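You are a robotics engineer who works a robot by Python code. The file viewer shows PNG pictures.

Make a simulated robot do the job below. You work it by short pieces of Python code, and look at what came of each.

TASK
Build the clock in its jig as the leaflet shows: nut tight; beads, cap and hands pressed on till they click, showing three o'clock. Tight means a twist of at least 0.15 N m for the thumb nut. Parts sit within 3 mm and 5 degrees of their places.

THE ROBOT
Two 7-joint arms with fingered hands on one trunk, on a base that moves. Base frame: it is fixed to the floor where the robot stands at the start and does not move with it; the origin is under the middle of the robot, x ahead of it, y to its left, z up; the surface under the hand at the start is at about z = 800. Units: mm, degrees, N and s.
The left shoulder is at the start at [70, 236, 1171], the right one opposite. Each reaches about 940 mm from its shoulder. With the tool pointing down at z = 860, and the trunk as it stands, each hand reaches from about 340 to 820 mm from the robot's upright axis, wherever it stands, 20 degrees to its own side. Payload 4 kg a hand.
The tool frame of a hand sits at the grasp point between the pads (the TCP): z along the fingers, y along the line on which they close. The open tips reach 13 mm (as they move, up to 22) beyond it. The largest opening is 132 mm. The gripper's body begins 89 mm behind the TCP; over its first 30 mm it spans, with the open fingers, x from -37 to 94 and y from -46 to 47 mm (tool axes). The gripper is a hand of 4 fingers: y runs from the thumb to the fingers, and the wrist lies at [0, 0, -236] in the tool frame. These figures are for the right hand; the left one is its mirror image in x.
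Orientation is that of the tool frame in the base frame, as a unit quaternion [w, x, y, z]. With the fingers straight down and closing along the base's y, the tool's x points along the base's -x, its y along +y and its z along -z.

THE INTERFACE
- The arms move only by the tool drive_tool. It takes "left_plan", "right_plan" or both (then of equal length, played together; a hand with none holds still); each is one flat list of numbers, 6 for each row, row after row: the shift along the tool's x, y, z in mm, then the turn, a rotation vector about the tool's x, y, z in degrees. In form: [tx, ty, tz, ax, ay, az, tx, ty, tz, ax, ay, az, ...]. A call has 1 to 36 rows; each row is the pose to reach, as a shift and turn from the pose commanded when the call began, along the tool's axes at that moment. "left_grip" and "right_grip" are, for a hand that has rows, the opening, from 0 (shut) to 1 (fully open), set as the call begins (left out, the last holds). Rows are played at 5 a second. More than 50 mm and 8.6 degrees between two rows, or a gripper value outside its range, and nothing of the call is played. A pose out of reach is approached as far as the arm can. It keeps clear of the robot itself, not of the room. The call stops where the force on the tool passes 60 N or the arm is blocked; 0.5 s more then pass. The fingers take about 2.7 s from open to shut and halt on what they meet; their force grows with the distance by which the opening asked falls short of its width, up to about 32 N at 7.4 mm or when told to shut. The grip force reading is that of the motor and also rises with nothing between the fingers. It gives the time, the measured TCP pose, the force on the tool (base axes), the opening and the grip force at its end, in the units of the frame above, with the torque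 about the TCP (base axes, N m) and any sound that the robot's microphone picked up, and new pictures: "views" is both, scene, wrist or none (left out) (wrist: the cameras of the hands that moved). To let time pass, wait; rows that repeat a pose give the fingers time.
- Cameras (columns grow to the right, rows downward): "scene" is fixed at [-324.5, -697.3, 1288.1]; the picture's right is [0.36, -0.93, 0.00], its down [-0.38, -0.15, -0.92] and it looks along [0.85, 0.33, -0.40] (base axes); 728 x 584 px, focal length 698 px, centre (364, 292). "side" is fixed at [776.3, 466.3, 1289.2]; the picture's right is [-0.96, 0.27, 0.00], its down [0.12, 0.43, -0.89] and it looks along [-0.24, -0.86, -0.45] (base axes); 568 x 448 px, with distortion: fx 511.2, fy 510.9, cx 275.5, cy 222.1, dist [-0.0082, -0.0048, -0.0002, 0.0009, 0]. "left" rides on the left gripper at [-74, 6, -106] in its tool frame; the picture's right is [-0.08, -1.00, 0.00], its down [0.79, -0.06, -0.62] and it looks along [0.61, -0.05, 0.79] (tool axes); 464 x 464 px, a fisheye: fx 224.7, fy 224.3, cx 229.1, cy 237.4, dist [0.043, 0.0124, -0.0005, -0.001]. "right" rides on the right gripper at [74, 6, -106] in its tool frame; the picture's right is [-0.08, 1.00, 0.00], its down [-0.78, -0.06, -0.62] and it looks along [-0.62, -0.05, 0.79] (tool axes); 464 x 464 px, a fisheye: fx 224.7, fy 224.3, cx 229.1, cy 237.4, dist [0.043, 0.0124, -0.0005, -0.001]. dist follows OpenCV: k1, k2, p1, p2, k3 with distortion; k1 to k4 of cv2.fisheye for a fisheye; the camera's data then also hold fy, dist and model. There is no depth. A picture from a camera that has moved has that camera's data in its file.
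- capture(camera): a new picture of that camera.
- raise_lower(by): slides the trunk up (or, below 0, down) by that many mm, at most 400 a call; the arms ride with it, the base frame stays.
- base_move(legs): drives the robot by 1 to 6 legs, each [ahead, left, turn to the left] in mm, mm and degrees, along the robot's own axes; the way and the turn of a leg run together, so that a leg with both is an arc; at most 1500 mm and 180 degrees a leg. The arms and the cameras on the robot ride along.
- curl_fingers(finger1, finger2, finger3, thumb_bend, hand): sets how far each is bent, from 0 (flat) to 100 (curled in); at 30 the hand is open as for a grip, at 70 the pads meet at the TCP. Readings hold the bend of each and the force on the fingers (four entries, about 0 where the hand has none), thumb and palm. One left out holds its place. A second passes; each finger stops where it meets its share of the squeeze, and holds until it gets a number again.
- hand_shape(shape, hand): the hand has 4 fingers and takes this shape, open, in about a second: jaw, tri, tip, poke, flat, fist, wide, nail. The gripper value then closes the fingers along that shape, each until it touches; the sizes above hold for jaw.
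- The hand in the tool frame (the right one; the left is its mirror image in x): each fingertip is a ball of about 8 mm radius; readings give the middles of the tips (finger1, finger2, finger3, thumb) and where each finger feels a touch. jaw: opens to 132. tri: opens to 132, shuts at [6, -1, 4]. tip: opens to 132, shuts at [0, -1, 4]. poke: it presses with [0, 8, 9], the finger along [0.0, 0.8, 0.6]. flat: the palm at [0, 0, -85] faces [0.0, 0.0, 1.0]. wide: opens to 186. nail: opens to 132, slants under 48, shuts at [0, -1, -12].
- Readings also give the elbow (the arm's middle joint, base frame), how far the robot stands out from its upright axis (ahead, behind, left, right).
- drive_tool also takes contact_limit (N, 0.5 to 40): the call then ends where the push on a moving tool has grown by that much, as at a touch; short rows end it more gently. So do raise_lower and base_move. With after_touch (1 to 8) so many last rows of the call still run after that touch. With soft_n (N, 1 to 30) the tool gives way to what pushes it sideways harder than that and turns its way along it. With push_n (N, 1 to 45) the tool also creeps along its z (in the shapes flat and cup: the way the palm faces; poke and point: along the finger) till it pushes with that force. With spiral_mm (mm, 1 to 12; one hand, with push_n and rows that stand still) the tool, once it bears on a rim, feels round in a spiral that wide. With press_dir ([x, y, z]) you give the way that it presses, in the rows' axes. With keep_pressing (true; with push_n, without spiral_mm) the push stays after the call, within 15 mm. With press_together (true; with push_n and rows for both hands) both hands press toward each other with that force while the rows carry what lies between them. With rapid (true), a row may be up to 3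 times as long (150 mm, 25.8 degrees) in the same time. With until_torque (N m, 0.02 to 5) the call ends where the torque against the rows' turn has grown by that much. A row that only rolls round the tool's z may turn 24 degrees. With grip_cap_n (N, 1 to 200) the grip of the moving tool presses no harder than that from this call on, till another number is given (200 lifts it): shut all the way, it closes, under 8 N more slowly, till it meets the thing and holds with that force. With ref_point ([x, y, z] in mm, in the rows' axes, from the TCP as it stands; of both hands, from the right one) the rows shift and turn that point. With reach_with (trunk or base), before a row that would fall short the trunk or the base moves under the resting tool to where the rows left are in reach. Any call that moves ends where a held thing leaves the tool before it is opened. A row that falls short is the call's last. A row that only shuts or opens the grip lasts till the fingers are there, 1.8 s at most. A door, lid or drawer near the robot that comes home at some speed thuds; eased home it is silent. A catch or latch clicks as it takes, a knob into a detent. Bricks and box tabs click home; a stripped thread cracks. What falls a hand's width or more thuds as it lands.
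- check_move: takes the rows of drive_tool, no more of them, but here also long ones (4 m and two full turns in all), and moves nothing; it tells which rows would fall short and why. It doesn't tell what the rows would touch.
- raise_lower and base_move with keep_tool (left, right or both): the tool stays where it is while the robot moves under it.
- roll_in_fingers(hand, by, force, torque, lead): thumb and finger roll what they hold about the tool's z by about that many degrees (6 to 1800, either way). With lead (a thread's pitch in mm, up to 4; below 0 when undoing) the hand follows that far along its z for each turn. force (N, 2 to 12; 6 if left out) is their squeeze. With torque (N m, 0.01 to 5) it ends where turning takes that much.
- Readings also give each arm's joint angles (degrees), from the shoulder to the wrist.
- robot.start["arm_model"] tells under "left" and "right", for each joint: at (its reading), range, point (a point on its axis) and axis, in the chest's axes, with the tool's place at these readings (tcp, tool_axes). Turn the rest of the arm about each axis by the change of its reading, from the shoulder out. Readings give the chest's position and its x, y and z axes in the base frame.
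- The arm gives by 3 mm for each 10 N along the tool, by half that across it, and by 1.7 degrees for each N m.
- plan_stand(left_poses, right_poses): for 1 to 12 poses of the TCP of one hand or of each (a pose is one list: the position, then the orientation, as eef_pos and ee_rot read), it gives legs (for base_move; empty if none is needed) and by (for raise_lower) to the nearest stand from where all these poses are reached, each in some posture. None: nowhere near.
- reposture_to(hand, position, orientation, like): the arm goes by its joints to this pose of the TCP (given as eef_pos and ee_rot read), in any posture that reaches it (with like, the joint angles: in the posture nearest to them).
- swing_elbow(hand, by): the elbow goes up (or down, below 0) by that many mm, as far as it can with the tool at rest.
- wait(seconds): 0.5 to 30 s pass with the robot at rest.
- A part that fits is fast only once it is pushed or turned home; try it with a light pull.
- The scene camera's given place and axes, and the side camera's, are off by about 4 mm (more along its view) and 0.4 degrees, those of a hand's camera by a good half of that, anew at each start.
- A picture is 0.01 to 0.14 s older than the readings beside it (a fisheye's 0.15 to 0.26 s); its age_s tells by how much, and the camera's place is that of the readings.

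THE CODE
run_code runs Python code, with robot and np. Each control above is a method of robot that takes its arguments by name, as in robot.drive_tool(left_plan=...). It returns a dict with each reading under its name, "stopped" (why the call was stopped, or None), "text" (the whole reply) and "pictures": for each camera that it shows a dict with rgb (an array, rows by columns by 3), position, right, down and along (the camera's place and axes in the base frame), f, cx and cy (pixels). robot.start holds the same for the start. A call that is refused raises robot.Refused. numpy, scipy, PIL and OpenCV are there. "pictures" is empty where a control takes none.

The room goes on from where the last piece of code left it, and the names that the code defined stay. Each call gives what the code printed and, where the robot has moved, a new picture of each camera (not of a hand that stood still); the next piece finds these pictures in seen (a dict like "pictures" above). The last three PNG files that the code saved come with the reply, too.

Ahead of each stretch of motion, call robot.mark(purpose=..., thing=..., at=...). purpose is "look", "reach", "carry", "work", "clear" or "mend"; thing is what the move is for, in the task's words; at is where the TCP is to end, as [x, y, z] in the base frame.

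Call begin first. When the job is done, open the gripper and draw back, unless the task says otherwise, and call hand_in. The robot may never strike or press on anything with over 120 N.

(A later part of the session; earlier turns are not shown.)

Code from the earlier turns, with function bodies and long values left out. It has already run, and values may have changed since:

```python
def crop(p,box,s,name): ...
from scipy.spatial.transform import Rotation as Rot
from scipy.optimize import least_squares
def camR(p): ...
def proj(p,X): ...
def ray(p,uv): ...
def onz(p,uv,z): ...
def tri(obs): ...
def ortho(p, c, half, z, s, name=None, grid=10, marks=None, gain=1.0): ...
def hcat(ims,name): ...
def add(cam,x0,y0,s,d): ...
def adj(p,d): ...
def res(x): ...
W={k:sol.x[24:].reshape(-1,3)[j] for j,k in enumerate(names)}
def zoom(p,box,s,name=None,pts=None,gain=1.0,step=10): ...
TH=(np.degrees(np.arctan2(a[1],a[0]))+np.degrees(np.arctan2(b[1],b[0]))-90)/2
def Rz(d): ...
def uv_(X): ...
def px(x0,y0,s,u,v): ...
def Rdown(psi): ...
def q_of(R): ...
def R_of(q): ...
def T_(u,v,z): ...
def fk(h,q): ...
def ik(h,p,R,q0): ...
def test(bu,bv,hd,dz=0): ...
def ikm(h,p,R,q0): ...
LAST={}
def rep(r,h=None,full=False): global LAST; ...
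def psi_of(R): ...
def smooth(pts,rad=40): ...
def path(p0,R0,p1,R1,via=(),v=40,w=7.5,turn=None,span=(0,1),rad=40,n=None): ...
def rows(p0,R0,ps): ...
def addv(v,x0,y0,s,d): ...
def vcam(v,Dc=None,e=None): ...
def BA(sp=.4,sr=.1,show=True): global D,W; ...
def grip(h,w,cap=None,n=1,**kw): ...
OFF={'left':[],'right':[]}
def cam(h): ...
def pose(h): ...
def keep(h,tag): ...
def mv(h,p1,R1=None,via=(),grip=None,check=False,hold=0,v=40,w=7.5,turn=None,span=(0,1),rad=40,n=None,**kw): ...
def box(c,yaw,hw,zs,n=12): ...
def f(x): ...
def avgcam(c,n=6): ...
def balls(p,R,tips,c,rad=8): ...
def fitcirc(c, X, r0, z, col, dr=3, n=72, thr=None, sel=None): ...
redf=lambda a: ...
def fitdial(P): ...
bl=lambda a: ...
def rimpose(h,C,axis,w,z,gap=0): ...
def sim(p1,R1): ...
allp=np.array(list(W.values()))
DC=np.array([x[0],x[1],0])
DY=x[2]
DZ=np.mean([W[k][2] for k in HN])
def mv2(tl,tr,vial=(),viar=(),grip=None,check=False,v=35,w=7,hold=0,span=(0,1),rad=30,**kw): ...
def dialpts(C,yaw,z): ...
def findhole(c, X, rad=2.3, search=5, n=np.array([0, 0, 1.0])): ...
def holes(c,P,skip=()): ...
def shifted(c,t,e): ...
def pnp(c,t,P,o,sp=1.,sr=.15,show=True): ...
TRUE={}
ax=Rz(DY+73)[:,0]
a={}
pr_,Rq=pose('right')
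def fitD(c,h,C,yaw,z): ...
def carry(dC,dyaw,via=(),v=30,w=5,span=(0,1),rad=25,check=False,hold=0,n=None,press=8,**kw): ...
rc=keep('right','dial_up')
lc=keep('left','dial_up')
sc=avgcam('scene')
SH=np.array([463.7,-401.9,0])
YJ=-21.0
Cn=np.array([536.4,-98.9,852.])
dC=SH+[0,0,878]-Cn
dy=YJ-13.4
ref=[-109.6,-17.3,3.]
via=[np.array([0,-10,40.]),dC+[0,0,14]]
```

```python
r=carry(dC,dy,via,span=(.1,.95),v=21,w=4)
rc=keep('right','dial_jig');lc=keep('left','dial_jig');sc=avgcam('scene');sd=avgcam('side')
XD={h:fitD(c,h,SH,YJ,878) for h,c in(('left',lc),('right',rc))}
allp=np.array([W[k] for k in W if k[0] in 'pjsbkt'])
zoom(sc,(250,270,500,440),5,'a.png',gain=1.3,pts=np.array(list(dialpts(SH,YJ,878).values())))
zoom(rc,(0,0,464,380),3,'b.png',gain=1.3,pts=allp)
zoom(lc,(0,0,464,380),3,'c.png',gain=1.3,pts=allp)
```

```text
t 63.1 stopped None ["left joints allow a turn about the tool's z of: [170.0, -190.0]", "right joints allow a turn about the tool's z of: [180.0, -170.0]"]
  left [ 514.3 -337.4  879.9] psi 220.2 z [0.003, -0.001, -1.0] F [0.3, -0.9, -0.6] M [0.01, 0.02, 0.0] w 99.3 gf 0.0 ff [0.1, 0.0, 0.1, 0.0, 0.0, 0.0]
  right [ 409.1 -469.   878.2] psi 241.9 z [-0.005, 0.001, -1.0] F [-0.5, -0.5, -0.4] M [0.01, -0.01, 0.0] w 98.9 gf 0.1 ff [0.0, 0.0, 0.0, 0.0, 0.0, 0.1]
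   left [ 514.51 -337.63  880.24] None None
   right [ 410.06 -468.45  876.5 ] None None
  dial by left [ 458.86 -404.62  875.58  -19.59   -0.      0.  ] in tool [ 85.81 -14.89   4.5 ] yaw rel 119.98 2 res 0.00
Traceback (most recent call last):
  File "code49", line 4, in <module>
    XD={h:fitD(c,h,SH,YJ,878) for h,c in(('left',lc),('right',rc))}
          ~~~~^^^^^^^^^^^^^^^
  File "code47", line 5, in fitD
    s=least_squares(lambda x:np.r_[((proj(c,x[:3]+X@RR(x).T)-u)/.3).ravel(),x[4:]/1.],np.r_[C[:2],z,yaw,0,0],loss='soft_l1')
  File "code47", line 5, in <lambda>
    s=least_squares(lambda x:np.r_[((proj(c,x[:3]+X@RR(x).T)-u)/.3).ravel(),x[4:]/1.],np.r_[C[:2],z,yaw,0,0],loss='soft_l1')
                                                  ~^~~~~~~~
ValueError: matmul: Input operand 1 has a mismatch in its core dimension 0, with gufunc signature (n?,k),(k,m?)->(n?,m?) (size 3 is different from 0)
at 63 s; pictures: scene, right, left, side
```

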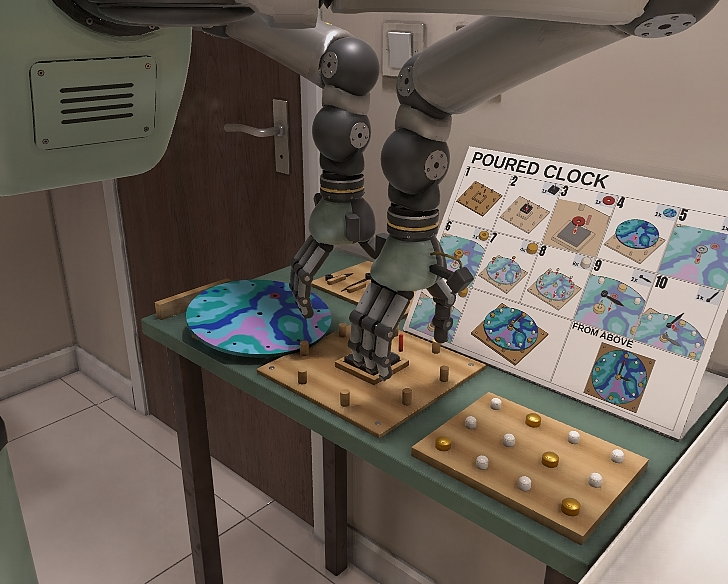

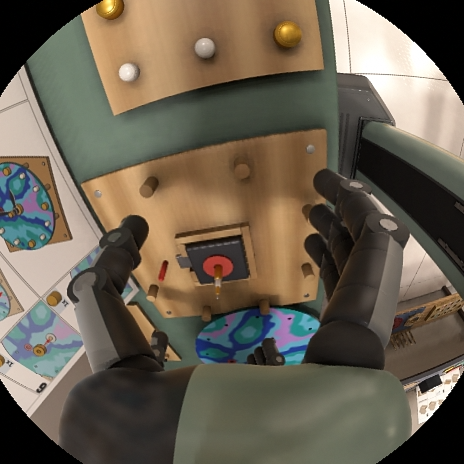

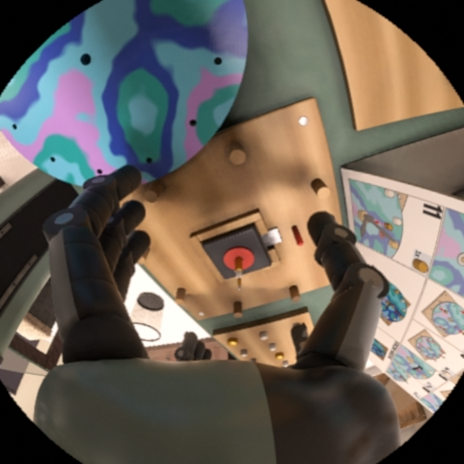

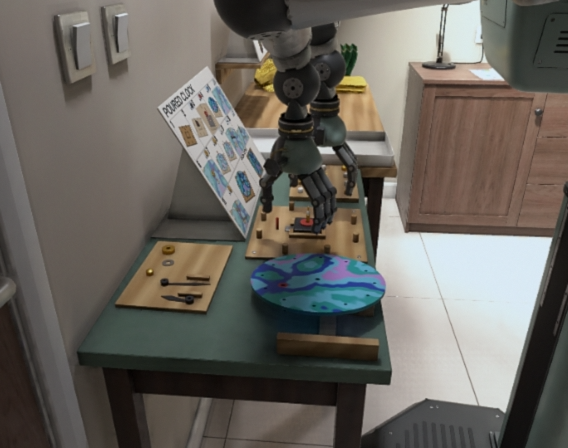

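```python
print(LAST['text'])
zoom(sc,(140,265,360,385),7,'a.png',gain=1.4)
zoom(sd,(240,235,400,375),8,'b.png',gain=1.5)
zoom(lc,(0,0,270,210),5,'c.png',gain=1.2)
```

```text
t: 63.1
left_eef_pos: [514.3, -337.4, 879.9]
left_ee_rot: [0.001, -0.344, 0.939, -0.001]
left_ft_force: [0.3, -0.9, -0.6]
left_moment: [0.01, 0.02, 0.0]
left_grip_width: 99.3
left_grasp_force: 0.0
left_shape: jaw
left_bend: [40.0, 40.0, 40.0, 40.0]
left_finger forces: [0.1, 0.0, 0.1, 0.0, 0.0, 0.0]
left_fingertips: [[-22.9, 58.4, 4.9], [0.0, 57.7, 4.7], [22.7, 57.6, 5.3], [-0.7, -58.9, 3.6]]
left_joint angles: [82.7, 13.4, -104.5, 103.5, -75.8, -11.1, -22.7]
left_elbow: [629.7, -91.7, 1269.1]
right_eef_pos: [409.1, -469.0, 878.2]
right_ee_rot: [-0.002, -0.514, 0.857, 0.002]
right_ft_force: [-0.5, -0.5, -0.4]
right_moment: [0.01, -0.01, 0.0]
right_grip_width: 98.9
right_grasp_force: 0.1
right_shape: jaw
right_bend: [40.0, 40.0, 40.0, 40.0]
right_finger forces: [0.0, 0.0, 0.0, 0.0, 0.0, 0.1]
right_fingertips: [[22.7, 58.1, 5.2], [-0.2, 58.5, 5.0], [-23.0, 59.2, 5.3], [-0.1, -60.2, 3.4]]
right_joint angles: [89.8, 34.1, -116.5, 121.0, -66.9, -13.3, -5.0]
right_elbow: [277.8, -692.5, 1305.1]
left joints allow a turn about the tool's z of: [170.0, -190.0]
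right joints allow a turn about the tool's z of: [180.0, -170.0]
trunk travel left (down, up): [-800.0, 140.0]
robot x, y, heading: [133.4, -158.9, -27.0]
stands out: [498.0, 288.0, 348.0, 484.0]
chest position: [136.8, -161.0, 1320.9]
chest axes: [[0.8893, -0.4574, -0.0037], [0.4574, 0.8893, 0.0003], [0.0032, -0.002, 1.0]]
at 63 s; pictures: a.png, b.png, c.png
```

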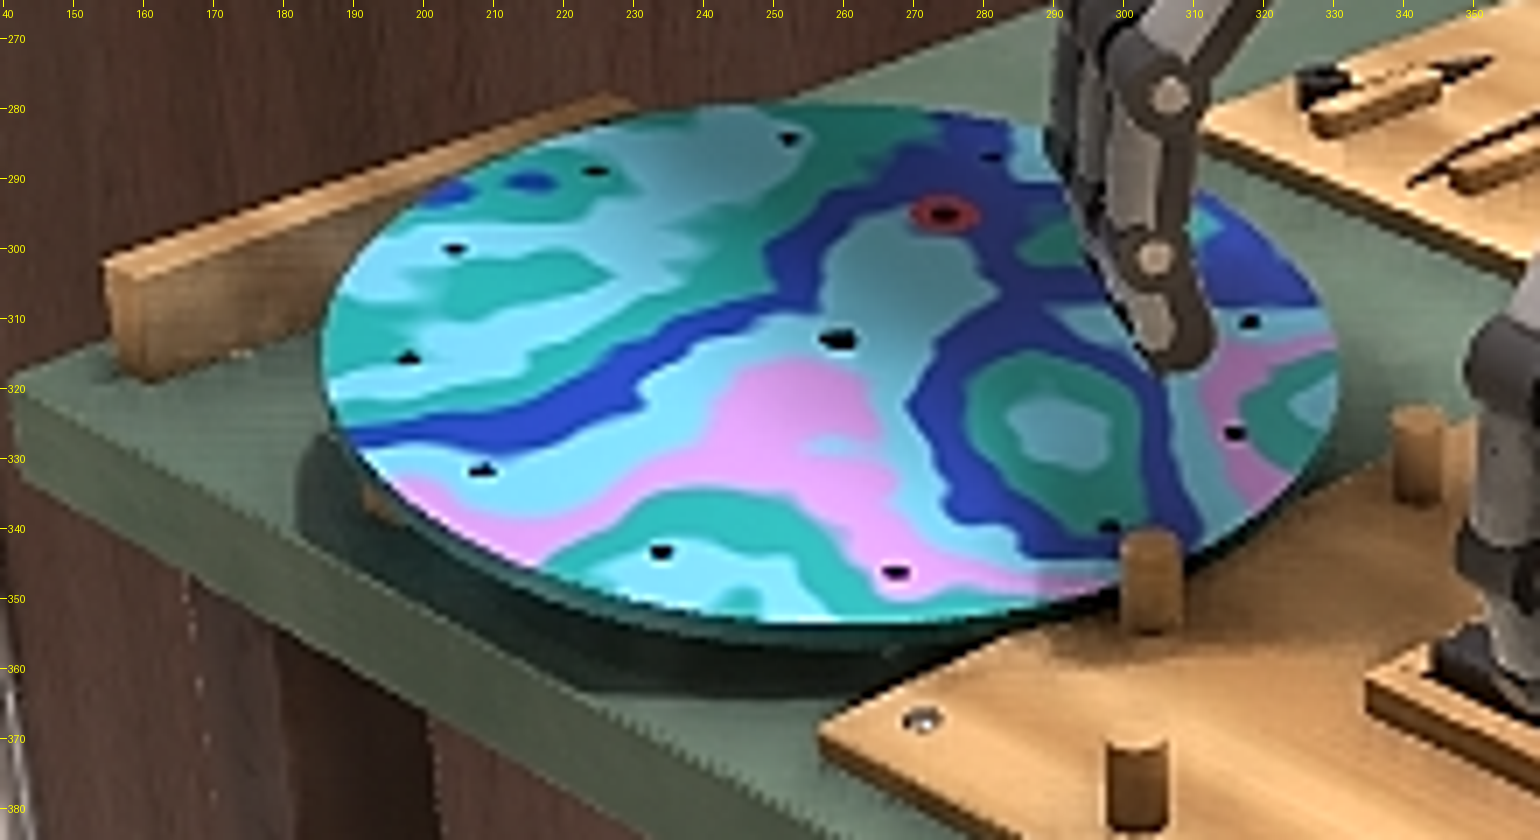

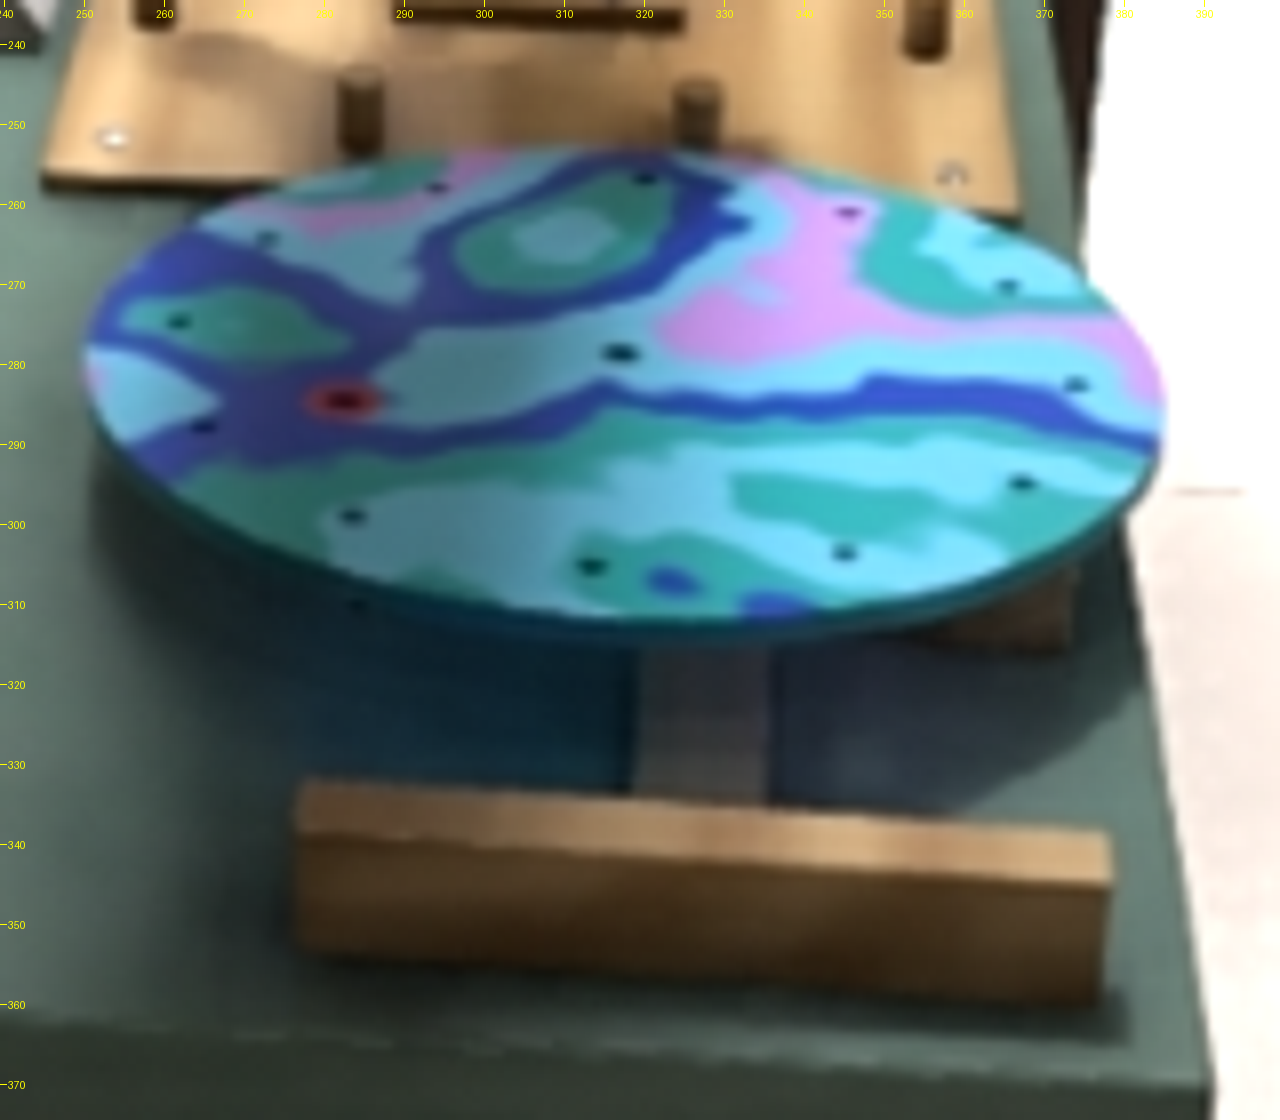

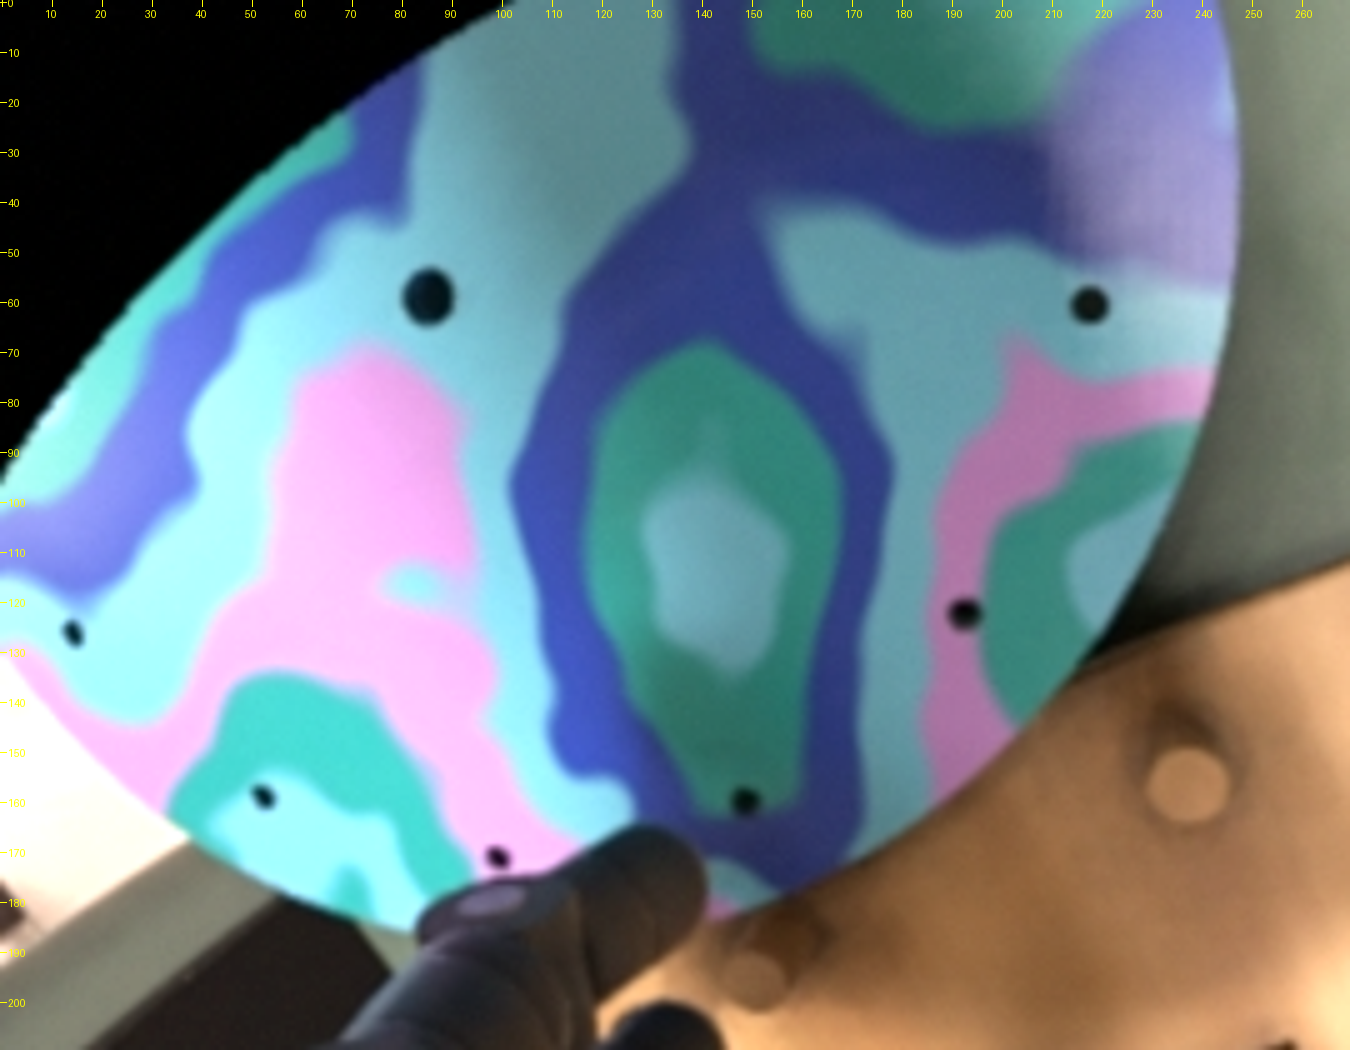

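```python
O3=[(sc,{k:px(140,265,7,*v) for k,v in dict(dc=(838,340),dr=(944,215),h12=(992,157),h11=(789,139),h10=(595,171),h9=(455,248),h8=(408,358),h7=(482,470),h6=(661,552),h5=(895,572),h4=(1108,526),h3=(1235,433),h2=(1249,321)).items()}),
(sd,{k:px(240,235,8,*v) for k,v in dict(dc=(621,353),dr=(343,401),h12=(203,426),h11=(352,517),h10=(592,566),h9=(845,553),h8=(1022,483),h7=(1076,384),h6=(1007,286),h5=(848,212),h4=(643,178),h3=(435,187),h2=(266,238),h1=(179,322)).items()}),
(lc,{k:px(0,0,5,*v) for k,v in dict(dc=(428,297),h2=(1089,305),h3=(965,614),h4=(745,802),h5=(498,858),h6=(263,797),h7=(73,633)).items()})]
L0=dialpts(np.zeros(3),0,0)
def RD(x):return Rot.from_rotvec(np.radians([x[4],x[5],0])).as_matrix()@Rz(x[3])
def fitD3(O3,x0):
    s=least_squares(lambda x:np.concatenate([(proj(c,x[:3]+np.array([L0[k] for k in o])@RD(x).T)-np.array(list(o.values()))).ravel() for c,o in O3]),x0,loss='soft_l1',f_scale=.3);print(s.x,'res',np.abs(s.fun).max());return s.x
XD=fitD3(O3,[520,-190,825,0,0,0]);print(uv_(XD[:3]),uv_(RD(XD)[:,2]))
for a in range(0,360,15):
    X=XD[:3]+RD(XD)@(110*Rz(a+TH-XD[3])[:,0]);print(a,uv_(X))
for k in ['p1','p2','p3','jmp','jpp','tmp','tmm']:print(k,uv_(W[k]))
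print('bar',[uv_(onz(sd,px(240,235,8,*q),826.6)) for q in [(298,780),(1110,830),(1112,886),(295,832)]],uv_(onz(sd,px(240,235,8,1070,655),800.5)),uv_(onz(vcam('scene'),(196,339),800.5)),uv_(onz(vcam('scene'),(191,337),800.5)))
for h in('left','right'):print(uv_(pose(h)[0]))
```

```text
[ 518.65 -196.27  826.92    6.41    7.11   -2.93] res 0.7318624573348416
[554.53   4.13 826.92] [-0.   -0.13  0.99]
0 [664.53   4.11 827.24]
15 [660.77  32.32 831.04]
30 [649.78  58.61 834.55]
45 [632.29  81.2  837.55]
60 [609.51  98.52 839.82]
75 [582.98 109.42 841.22]
90 [554.51 113.14 841.63]
105 [526.04 109.43 841.05]
120 [499.51  98.55 839.5 ]
135 [476.73  81.23 837.1 ]
150 [459.25  58.65 834.  ]
165 [448.27  32.36 830.42]
180 [444.53   4.15 826.6 ]
195 [448.28 -24.07 822.8 ]
210 [459.28 -50.36 819.28]
225 [476.76 -72.94 816.28]
240 [499.55 -90.27 814.01]
255 [ 526.08 -101.16  812.62]
270 [ 554.55 -104.88  812.2 ]
285 [ 583.02 -101.17  812.78]
300 [609.55 -90.29 814.33]
315 [632.32 -72.97 816.74]
330 [649.8  -50.4  819.84]
345 [660.78 -24.11 823.42]
p1 [ 616.18 -113.2   824.83]
p2 [ 538.01 -113.44  825.58]
p3 [ 483.58 -168.51  824.99]
jmp [465.12 -94.96 805.82]
jpp [689.72 -94.06 805.6 ]
tmp [725.57  77.07 805.37]
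tmm [ 718.71 -132.75  806.06]
bar [array([608.38, 145.4 , 826.6 ]), array([467.59, 146.69, 826.6 ]), array([468.53, 161.38, 826.6 ]), array([607.66, 159.4 , 826.6 ])] [465.67  62.65 800.5 ] [465.64  47.71 800.5 ] [464.31  58.71 800.5 ]
[ 601.68 -129.19  880.24]
[ 551.49 -288.89  876.5 ]
at 63 s; pictures: none, as the robot has not moved
```

```python
robot.mark(purpose='mend',thing='dial',at=[486,-279,815])
cu,cv,_=uv_(XD[:3]);PS=TH+270
for h in('left','right'):r=rep(robot.hand_shape(shape='tip',hand=h),h);print(r[h+'_fingertips'])
tl=(T_(cu+1,cv+99+7,845),Rdown(PS));tr=(T_(cu+1,cv-88.6-5,829),Rdown(PS))
kw=dict(vial=[T_(cu+10,cv+100,885)],viar=[T_(cu,-200,892),T_(cu+1,cv-94,885)],span=(0,.7),rad=30)
mv2(tl,tr,check=True,**kw)
```

```text
t 64.0 stopped None []
  left [ 514.1 -337.7  879.9] psi 220.2 z [0.003, -0.001, -1.0] F [0.2, -0.3, 0.5] M [-0.04, 0.0, 0.0] w 130.8 gf 0.0 ff [0.0, 0.0, 0.0, 0.0, 0.0, 0.0]
[[-23.2, 99.8, -11.5], [0.0, 74.0, 5.3], [23.1, 100.0, -9.7], [-0.2, -74.2, 4.4]]
t 64.9 stopped None []
  right [ 409.1 -469.   878.4] psi 242.1 z [-0.005, 0.004, -1.0] F [0.3, -0.2, -0.3] M [-0.01, 0.01, 0.0] w 129.2 gf 0.0 ff [0.0, 0.0, 0.1, 0.0, 0.1, 0.1]
[[22.8, 101.1, -11.6], [-0.6, 74.0, 5.0], [-22.7, 99.6, -10.4], [-0.1, -74.9, 4.0]]
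10 every row is in reach
left fingertips at the last pose, as now bent (base frame): [[471.0, -38.0, 857.0], [489.0, -70.0, 840.0], [454.0, -81.0, 857.0], [629.0, -124.0, 841.0]]
right fingertips at the last pose, as now bent (base frame): [[384.0, -269.0, 841.0], [417.0, -257.0, 825.0], [401.0, -226.0, 840.0], [556.0, -311.0, 826.0]]
at 65 s; pictures: scene, right, left, side
```

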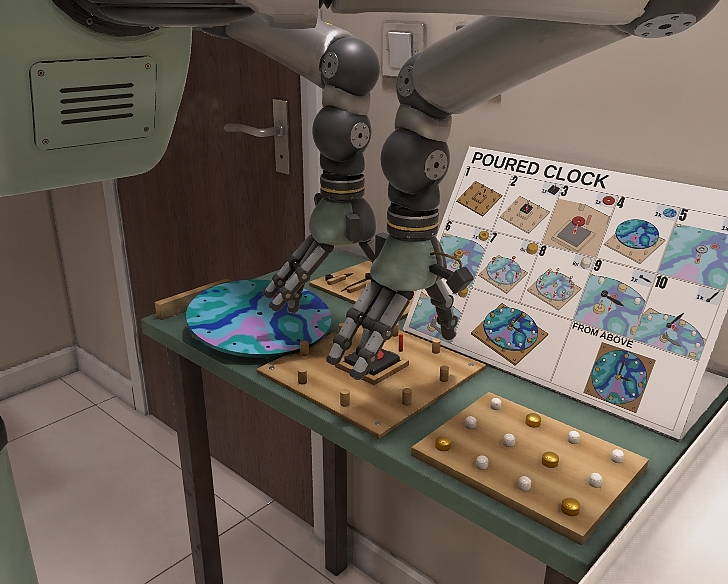

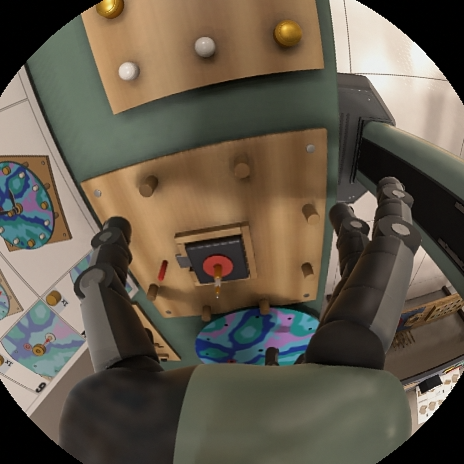

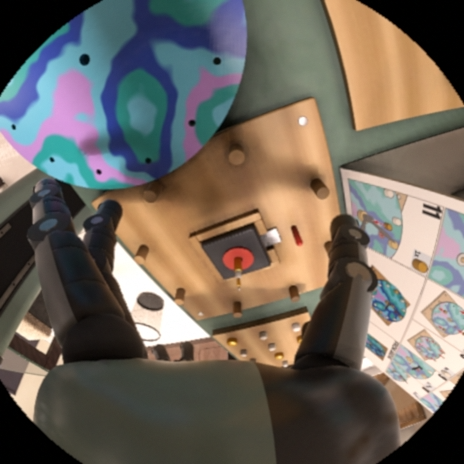

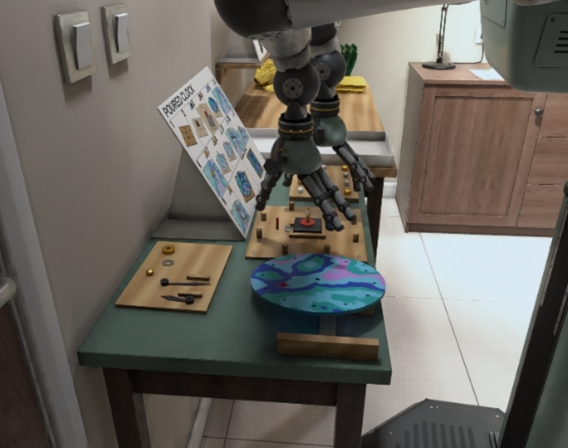

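```python
r=mv2(tl,tr,left_grip=100/132,**kw)
rc=keep('right','dial2');lc=keep('left','dial2');sc=avgcam('scene');sd=avgcam('side')
def dpts(x):return {k:x[:3]+RD(x)@v for k,v in L0.items()}
def where(x,cs):
    P=dpts(x);T={}
    for h,c in cs:
        p,R=pose(h);o=holes(c,P);c2,e=pnp(c,p,P,o,sp=1.5)
        p2=p+e[:3];R2=Rot.from_rotvec(np.radians(e[3:])).as_matrix()@R;T[h]=(p2,R2)
        tp=[RD(x).T@(p2+R2@t-x[:3]) for t in np.array(LAST[h+'_fingertips'])]
        print(h,uv_(p2),'tips r,z rel. dial top',[(round(float(np.linalg.norm(t[:2])),1),round(float(t[2]),1)) for t in tp],[uv_(p2+R2@np.array(LAST[h+'_fingertips'][i])) for i in(1,3)])
    return T
TRUE=where(XD,(('left',lc),('right',rc)))
zoom(sc,(150,250,400,390),6,'a.png',gain=1.4)
```

```text
t 67.4 stopped None ["left joints allow a turn about the tool's z of: [160.0, -190.0]", "right joints allow a turn about the tool's z of: [170.0, -190.0]"]
  left [557.4 -98.5 844.7] psi 248.7 z [0.0, 0.0, -1.0] F [0.6, -0.5, -0.7] M [0.01, 0.01, 0.01] w 99.2 gf 0.0 ff [0.0, 0.0, 0.0, 0.0, 0.0, 0.1]
  right [ 487.8 -282.7  829.6] psi 248.8 z [0.001, -0.002, -1.0] F [0.3, 0.7, -0.6] M [-0.05, -0.02, 0.0] w 131.3 gf 0.0 ff [0.0, 0.0, 0.0, 0.0, 0.1, 0.0]
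   left [558.6  -96.63 844.85] err [ 0.77  1.15 -0.15] [83.6, 53.3, -118.5, 125.6, -63.8, -22.2, -16.1]
   right [ 488.09 -282.16  829.2 ] err [2.29 1.77 0.2 ] [80.8, -0.2, -113.8, 97.8, -67.7, -12.5, 1.4]
  pnp [ 0.15 -0.93  0.11  0.04 -0.    0.15] {'h12': 0.1, 'h1': 0.2, 'h6': 0.1, 'h7': 0.1, 'h8': 0.1, 'h9': 0.1, 'h10': 0.1, 'h11': 0.2, 'dc': 0.4, 'dr': 0.1}
left [556.3  110.66 844.97] tips r,z rel. dial top [(165.4, 12.2), (121.2, -1.4), (132.8, 18.7), (123.7, -1.0)] [array([498.19, 110.67, 839.76]), array([616.19, 110.46, 840.46])]
  pnp [-0.04 -2.64  0.61  0.   -0.02  0.23] {'h12': 0.1, 'h2': 0.1, 'h3': 0.0, 'h4': 0.0, 'h5': 0.0, 'h9': 0.1, 'h10': 0.2, 'h11': 0.1, 'dc': 0.0, 'dr': 0.2}
right [557.94 -89.47 829.81] tips r,z rel. dial top [(148.7, 27.0), (116.5, 10.3), (120.6, 24.0), (121.9, 11.9)] [array([483.96, -89.11, 824.5 ]), array([634.16, -88.94, 826.63])]
at 67 s; pictures: scene, right, left, side, a.png
```

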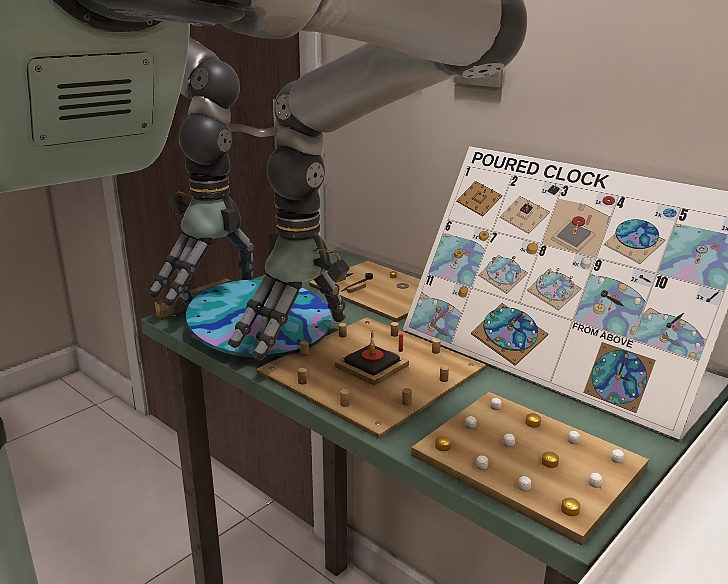

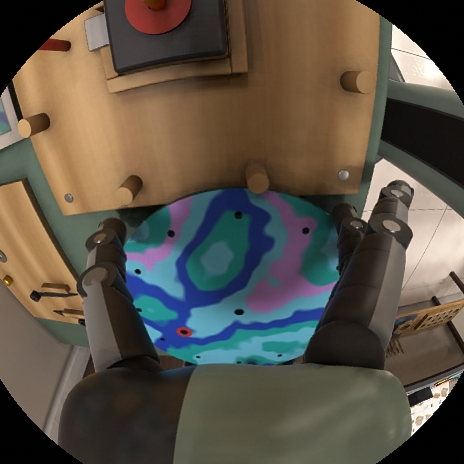

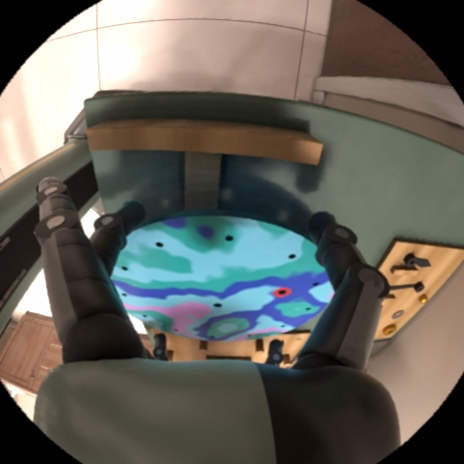

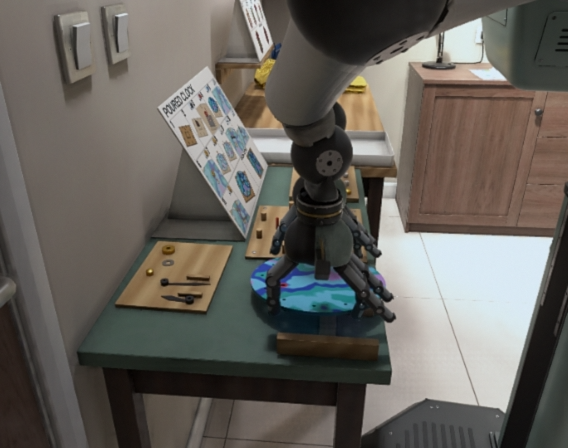

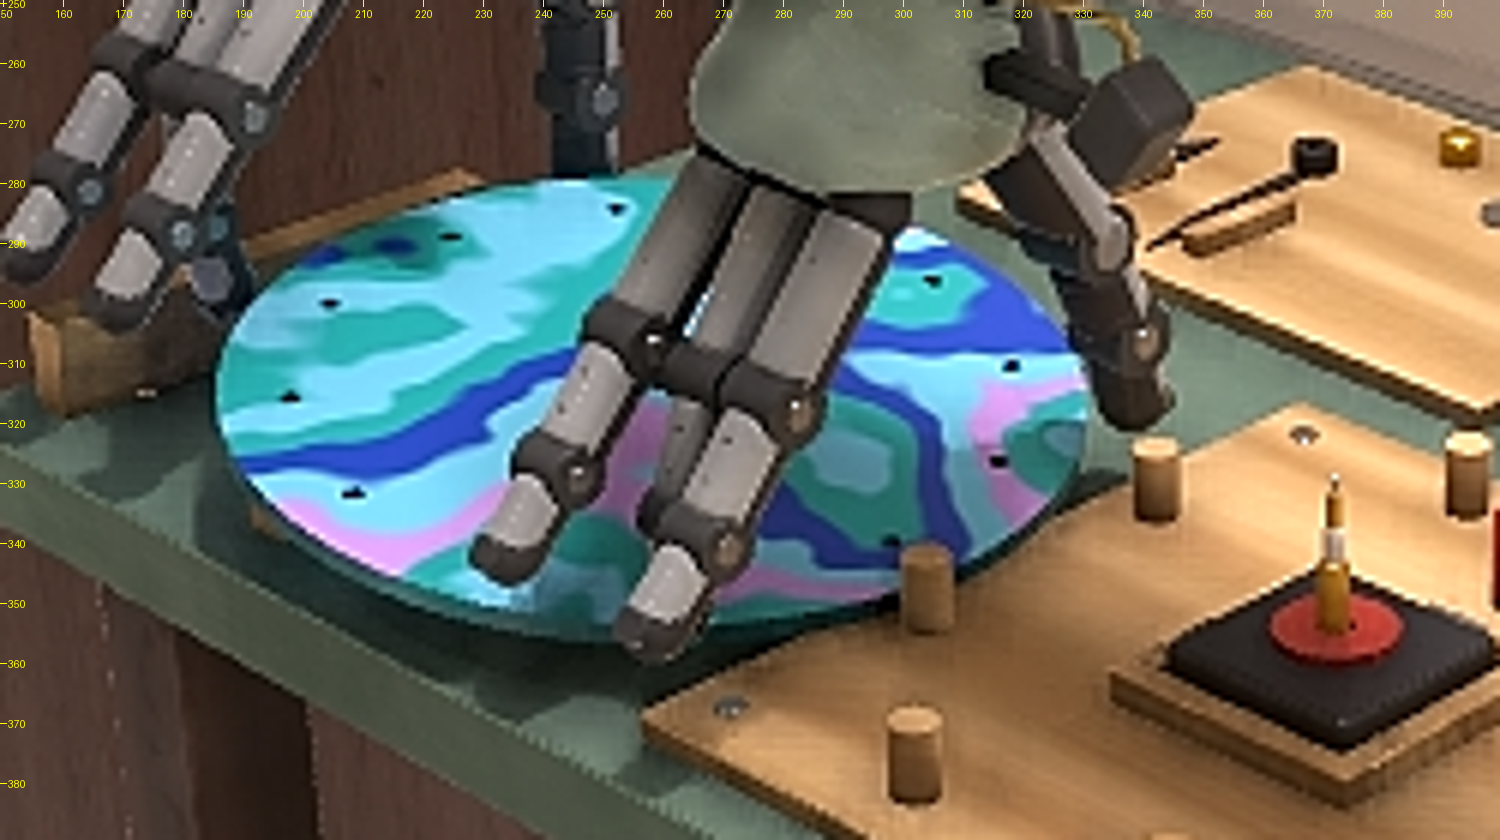

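```python
def rel2(dl,dr,n=5,**kw):
    a={}
    for h,d in(('left',dl),('right',dr)):
        p,R=pose(h);d=[np.array(x,float) for x in d] if isinstance(d,list) else [d]
        ps=path(p,R,p+d[-1],R,[p+x for x in d[:-1]],rad=3,n=n);a[h+'_plan']=rows(p,R,ps)
    return rep(robot.drive_tool(**a,**kw))
r=rel2([T_(-2.5,-1,-7),T_(-2.5,-4,-10)],[T_(-4.3,.8,-5),T_(-4.3,2.7,-14.8)],n=6,contact_limit=3)
rc=keep('right','dial3');lc=keep('left','dial3');sc=avgcam('scene')
TRUE=where(XD,(('left',lc),('right',rc)))
```

```text
t 69.0 stopped None ["left joints allow a turn about the tool's z of: [160.0, -190.0]", "right joints allow a turn about the tool's z of: [180.0, -190.0]"]
  left [ 555.1 -100.   835.6] psi 248.7 z [-0.001, 0.002, -1.0] F [0.8, -0.4, 0.3] M [-0.02, -0.01, 0.0] w 99.2 gf 0.0 ff [0.0, 0.2, 0.1, 0.0, 0.4, 0.0]
  right [ 482.8 -279.9  815.2] psi 248.8 z [0.004, -0.002, -1.0] F [0.5, -1.0, 0.2] M [-0.02, -0.04, -0.07] w 131.8 gf 0.0 ff [0.0, 0.0, 0.0, 0.0, 1.3, 0.0]
  pnp [ 1.46 -1.72 -0.56  0.02 -0.03 -0.08] {'h12': 0.1, 'h1': 0.1, 'h8': 0.1, 'h9': 0.2, 'h10': 0.2, 'h11': 0.0, 'dc': 0.2, 'dr': 0.1}
left [555.96 106.61 834.67] tips r,z rel. dial top [(161.4, 2.3), (116.7, -11.2), (129.8, 8.8), (118.7, -10.5)] [array([497.86, 106.74, 829.34]), array([615.86, 106.29, 830.3 ])]
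  pnp [ 1.06 -2.04 -0.08 -0.04  0.05 -0.02] {'h3': 0.1, 'h4': 0.0, 'h5': 0.1, 'dc': 0.1, 'dr': 0.2}
right [553.19 -87.41 814.32] tips r,z rel. dial top [(151.5, 11.4), (119.2, -5.3), (124.2, 8.4), (119.3, -4.7)] [array([479.21, -86.72, 809.1 ]), array([629.1 , -87.62, 810.05])]
at 69 s; pictures: scene, right, left, side
```

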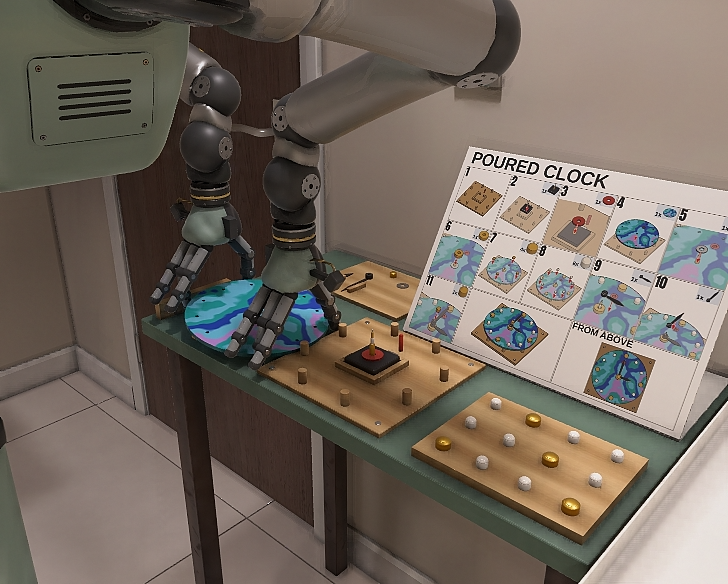

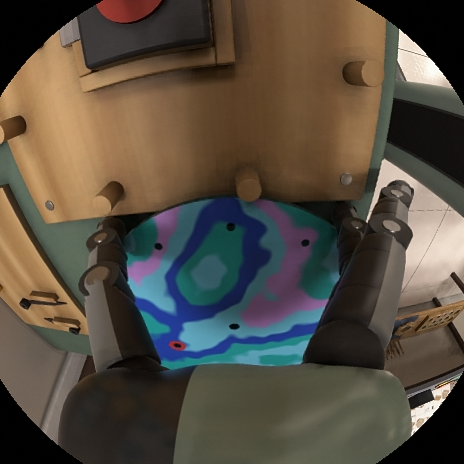

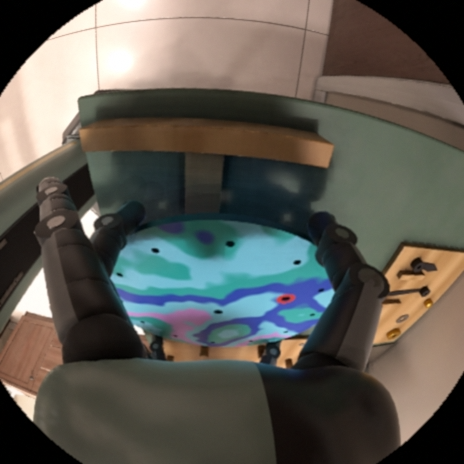

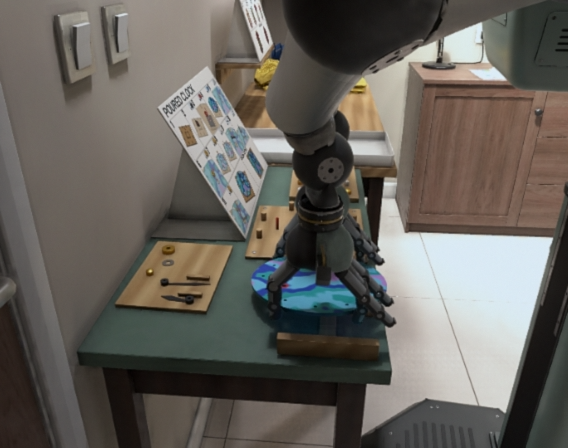

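```python
p2,R2=TRUE['right'];ref=[float(x) for x in R2.T@(XD[:3]-[0,0,3]-p2)];print(ref)
r=rep(robot.drive_tool(left_plan=[0.]*36,right_plan=[0.]*36,push_n=16,press_together=True,ref_point=ref))
for h in('left','right'):print(r[h+'_touch'],r[h+'_fingertips'])
rc=keep('right','dial4');lc=keep('left','dial4');sc=avgcam('scene');sd=avgcam('side')
def fitD(c,h,x0,show=True):
    o=holes(c,dpts(x0));ks=list(o)
    if len(ks)<4:print('  dial by',h,'only',ks);return None
    X=np.array([L0[k] for k in ks]);u=np.array([o[k] for k in ks])
    s=least_squares(lambda x:np.r_[((proj(c,x[:3]+X@RD(x).T)-u)/.3).ravel(),(x[4:]-x0[4:])/2.,(x[2]-x0[2])/3],x0,loss='soft_l1');x=s.x
    t=''
    if h in OFF:p,R=pose(h);t='in tool %s yaw rel %.2f'%(R.T@(x[:3]-p),(x[3]-psi_of(R))%360)
    print('  dial by',h,x,t,len(ks),'res %.2f'%(np.abs(s.fun[:-3]).max()*.3));return x
for h,c in(('left',lc),('right',rc),('scene',sc),('side',sd)):fitD(c,h,XD)
```

```text
[-91.53142749307109, -1.2436245698616026, -9.71292666139215]
t 70.7 stopped None ["left joints allow a turn about the tool's z of: [160.0, -190.0]", "right joints allow a turn about the tool's z of: [170.0, -190.0]"]
  left [ 552.3 -104.7  834. ] psi 248.6 z [-0.002, 0.013, -1.0] F [7.0, 16.3, 0.3] M [0.03, 0.11, 0.0] w 104.3 gf 5.2 ff [0.0, 9.5, 0.6, 0.1, 10.4, 0.0]
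  right [ 484.6 -274.8  815.8] psi 248.8 z [-0.003, -0.014, -1.0] F [-6.1, -14.0, 1.2] M [0.02, -0.09, -0.05] w 132.0 gf 0.1 ff [0.1, 8.8, 0.0, 0.0, 8.9, 0.0]
[None, [3.4, 58.9, -1.0], [27.1, 85.1, -3.7], [5.0, -57.0, -1.6]] [[-22.6, 91.6, -3.1], [0.2, 60.6, 5.4], [23.3, 92.3, -4.2], [0.0, -60.9, 3.3]]
[None, [-4.5, 71.9, -1.6], None, [-6.4, -70.8, -1.9]] [[22.8, 98.8, -8.7], [-0.4, 77.0, 3.8], [-23.0, 102.7, -11.9], [0.3, -77.2, 3.0]]
  dial by left [ 516.34 -194.95  827.71    7.46    7.15   -2.78] in tool [97.67  1.94  4.91] yaw rel 118.69 9 res 0.41
  dial by right [ 515.55 -192.88  827.84    7.27    7.18   -2.89] in tool [-87.07   1.78 -13.59] yaw rel 118.59 5 res 0.10
  dial by scene [ 514.52 -194.58  828.03    7.57    7.31   -2.54]  9 res 0.17
  dial by side only ['h10']
at 71 s; pictures: scene, right, left, side
```

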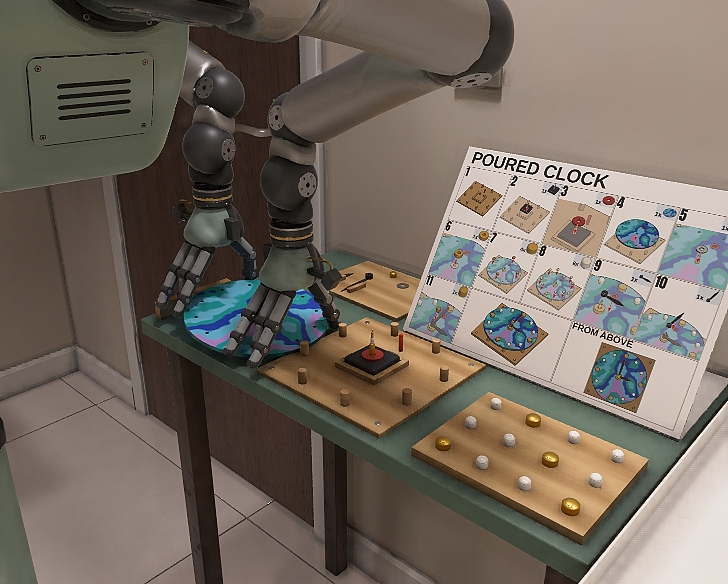

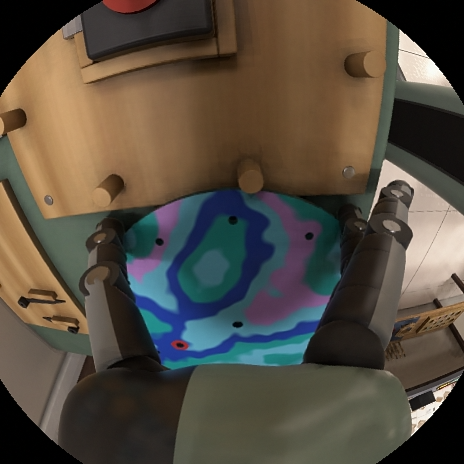

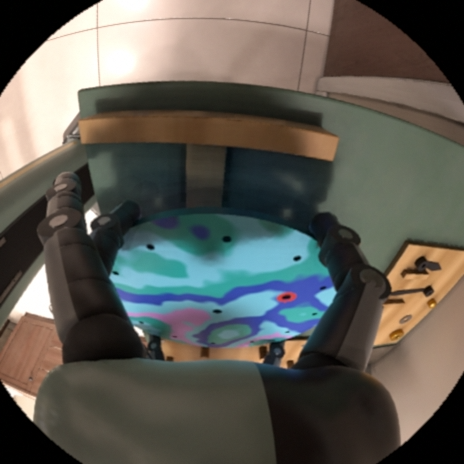

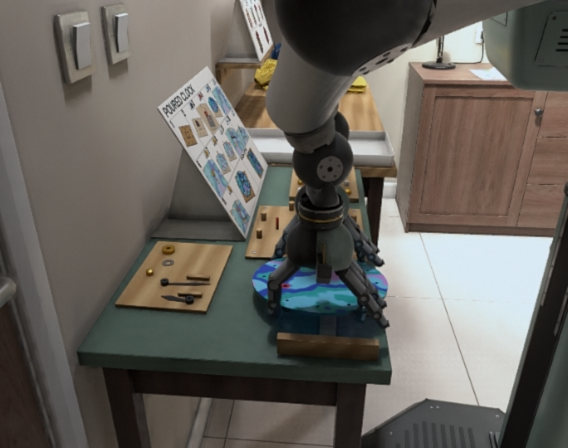

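```python
XD=np.array([515.4,-194.2,827.8,7.4,7.2,-2.75]);ref=[-87.1,1.8,-10.6]
def carry2(dC,Q,n,press=16,ease=True,**kw):
    rv=Rot.from_matrix(Q).as_rotvec();s_=np.minimum(1,np.minimum((np.arange(n)+1)/2.5,(n-np.arange(n))/2.5));f=np.cumsum(s_)/s_.sum();a={}
    dC=[np.array(x,float) for x in dC] if isinstance(dC,list) else [dC]
    ps=path(np.zeros(3),np.eye(3),dC[-1],np.eye(3),dC[:-1],rad=2,n=n);sp=kw.pop('span',(0,1))
    for h in('left','right'):
        p,R=pose(h);a[h+'_plan']=rows(np.zeros(3),R,[(d,Rot.from_rotvec(rv*np.clip((t-sp[0])/(sp[1]-sp[0]),0,1)).as_matrix()@R) for (d,_),t in zip(ps,f)])
    r=rep(robot.drive_tool(**a,push_n=press,press_together=True,ref_point=ref,**kw))
    for h in('left','right'):print('  ',h,r.get(h+'_touch'))
    return r
def lookD(x0,tag):
    global rc,lc,sc,sd
    rc=keep('right',tag);lc=keep('left',tag);sc=avgcam('scene');sd=avgcam('side')
    return {h:fitD(c,h,np.array(x0,float)) for h,c in(('left',lc),('right',rc),('scene',sc),('side',sd))}
Q=Rot.from_rotvec(np.radians([-7.2,2.75,0])).as_matrix()
r=carry2(np.array([0,0,26.]),Q,11,span=(.12,1),grip_cap_n=14)
F=lookD([515.4,-194.2,853.8,7.4,0,0],'dial5')
zoom(sc,(150,230,400,390),6,'a.png',gain=1.4)
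```

```text
t 73.4 stopped None ["left joints allow a turn about the tool's z of: [150.0, -190.0]", "right joints allow a turn about the tool's z of: [160.0, -190.0]"]
  left [ 550.8 -116.7  849.9] psi 250.0 z [-0.043, -0.123, -0.991] F [8.8, 11.1, 2.7] M [-0.18, -0.04, 0.64] w 98.9 gf 0.5 ff [0.0, 1.9, 0.0, 0.0, 13.0, 0.0]
  right [ 491.6 -255.9  854.1] psi 248.9 z [-0.048, -0.125, -0.991] F [-0.1, -0.1, -0.6] M [-0.02, 0.02, 0.04] w 132.0 gf 0.1 ff [0.0, 0.1, 0.0, 0.0, 0.1, 0.0]
   left [None, [6.7, 59.8, -11.8], None, [5.4, -60.9, -11.5]]
   right None
  dial by left only []
  dial by right only []
  dial by scene only []
  dial by side only []
at 73 s; pictures: scene, right, left, side, a.png
```

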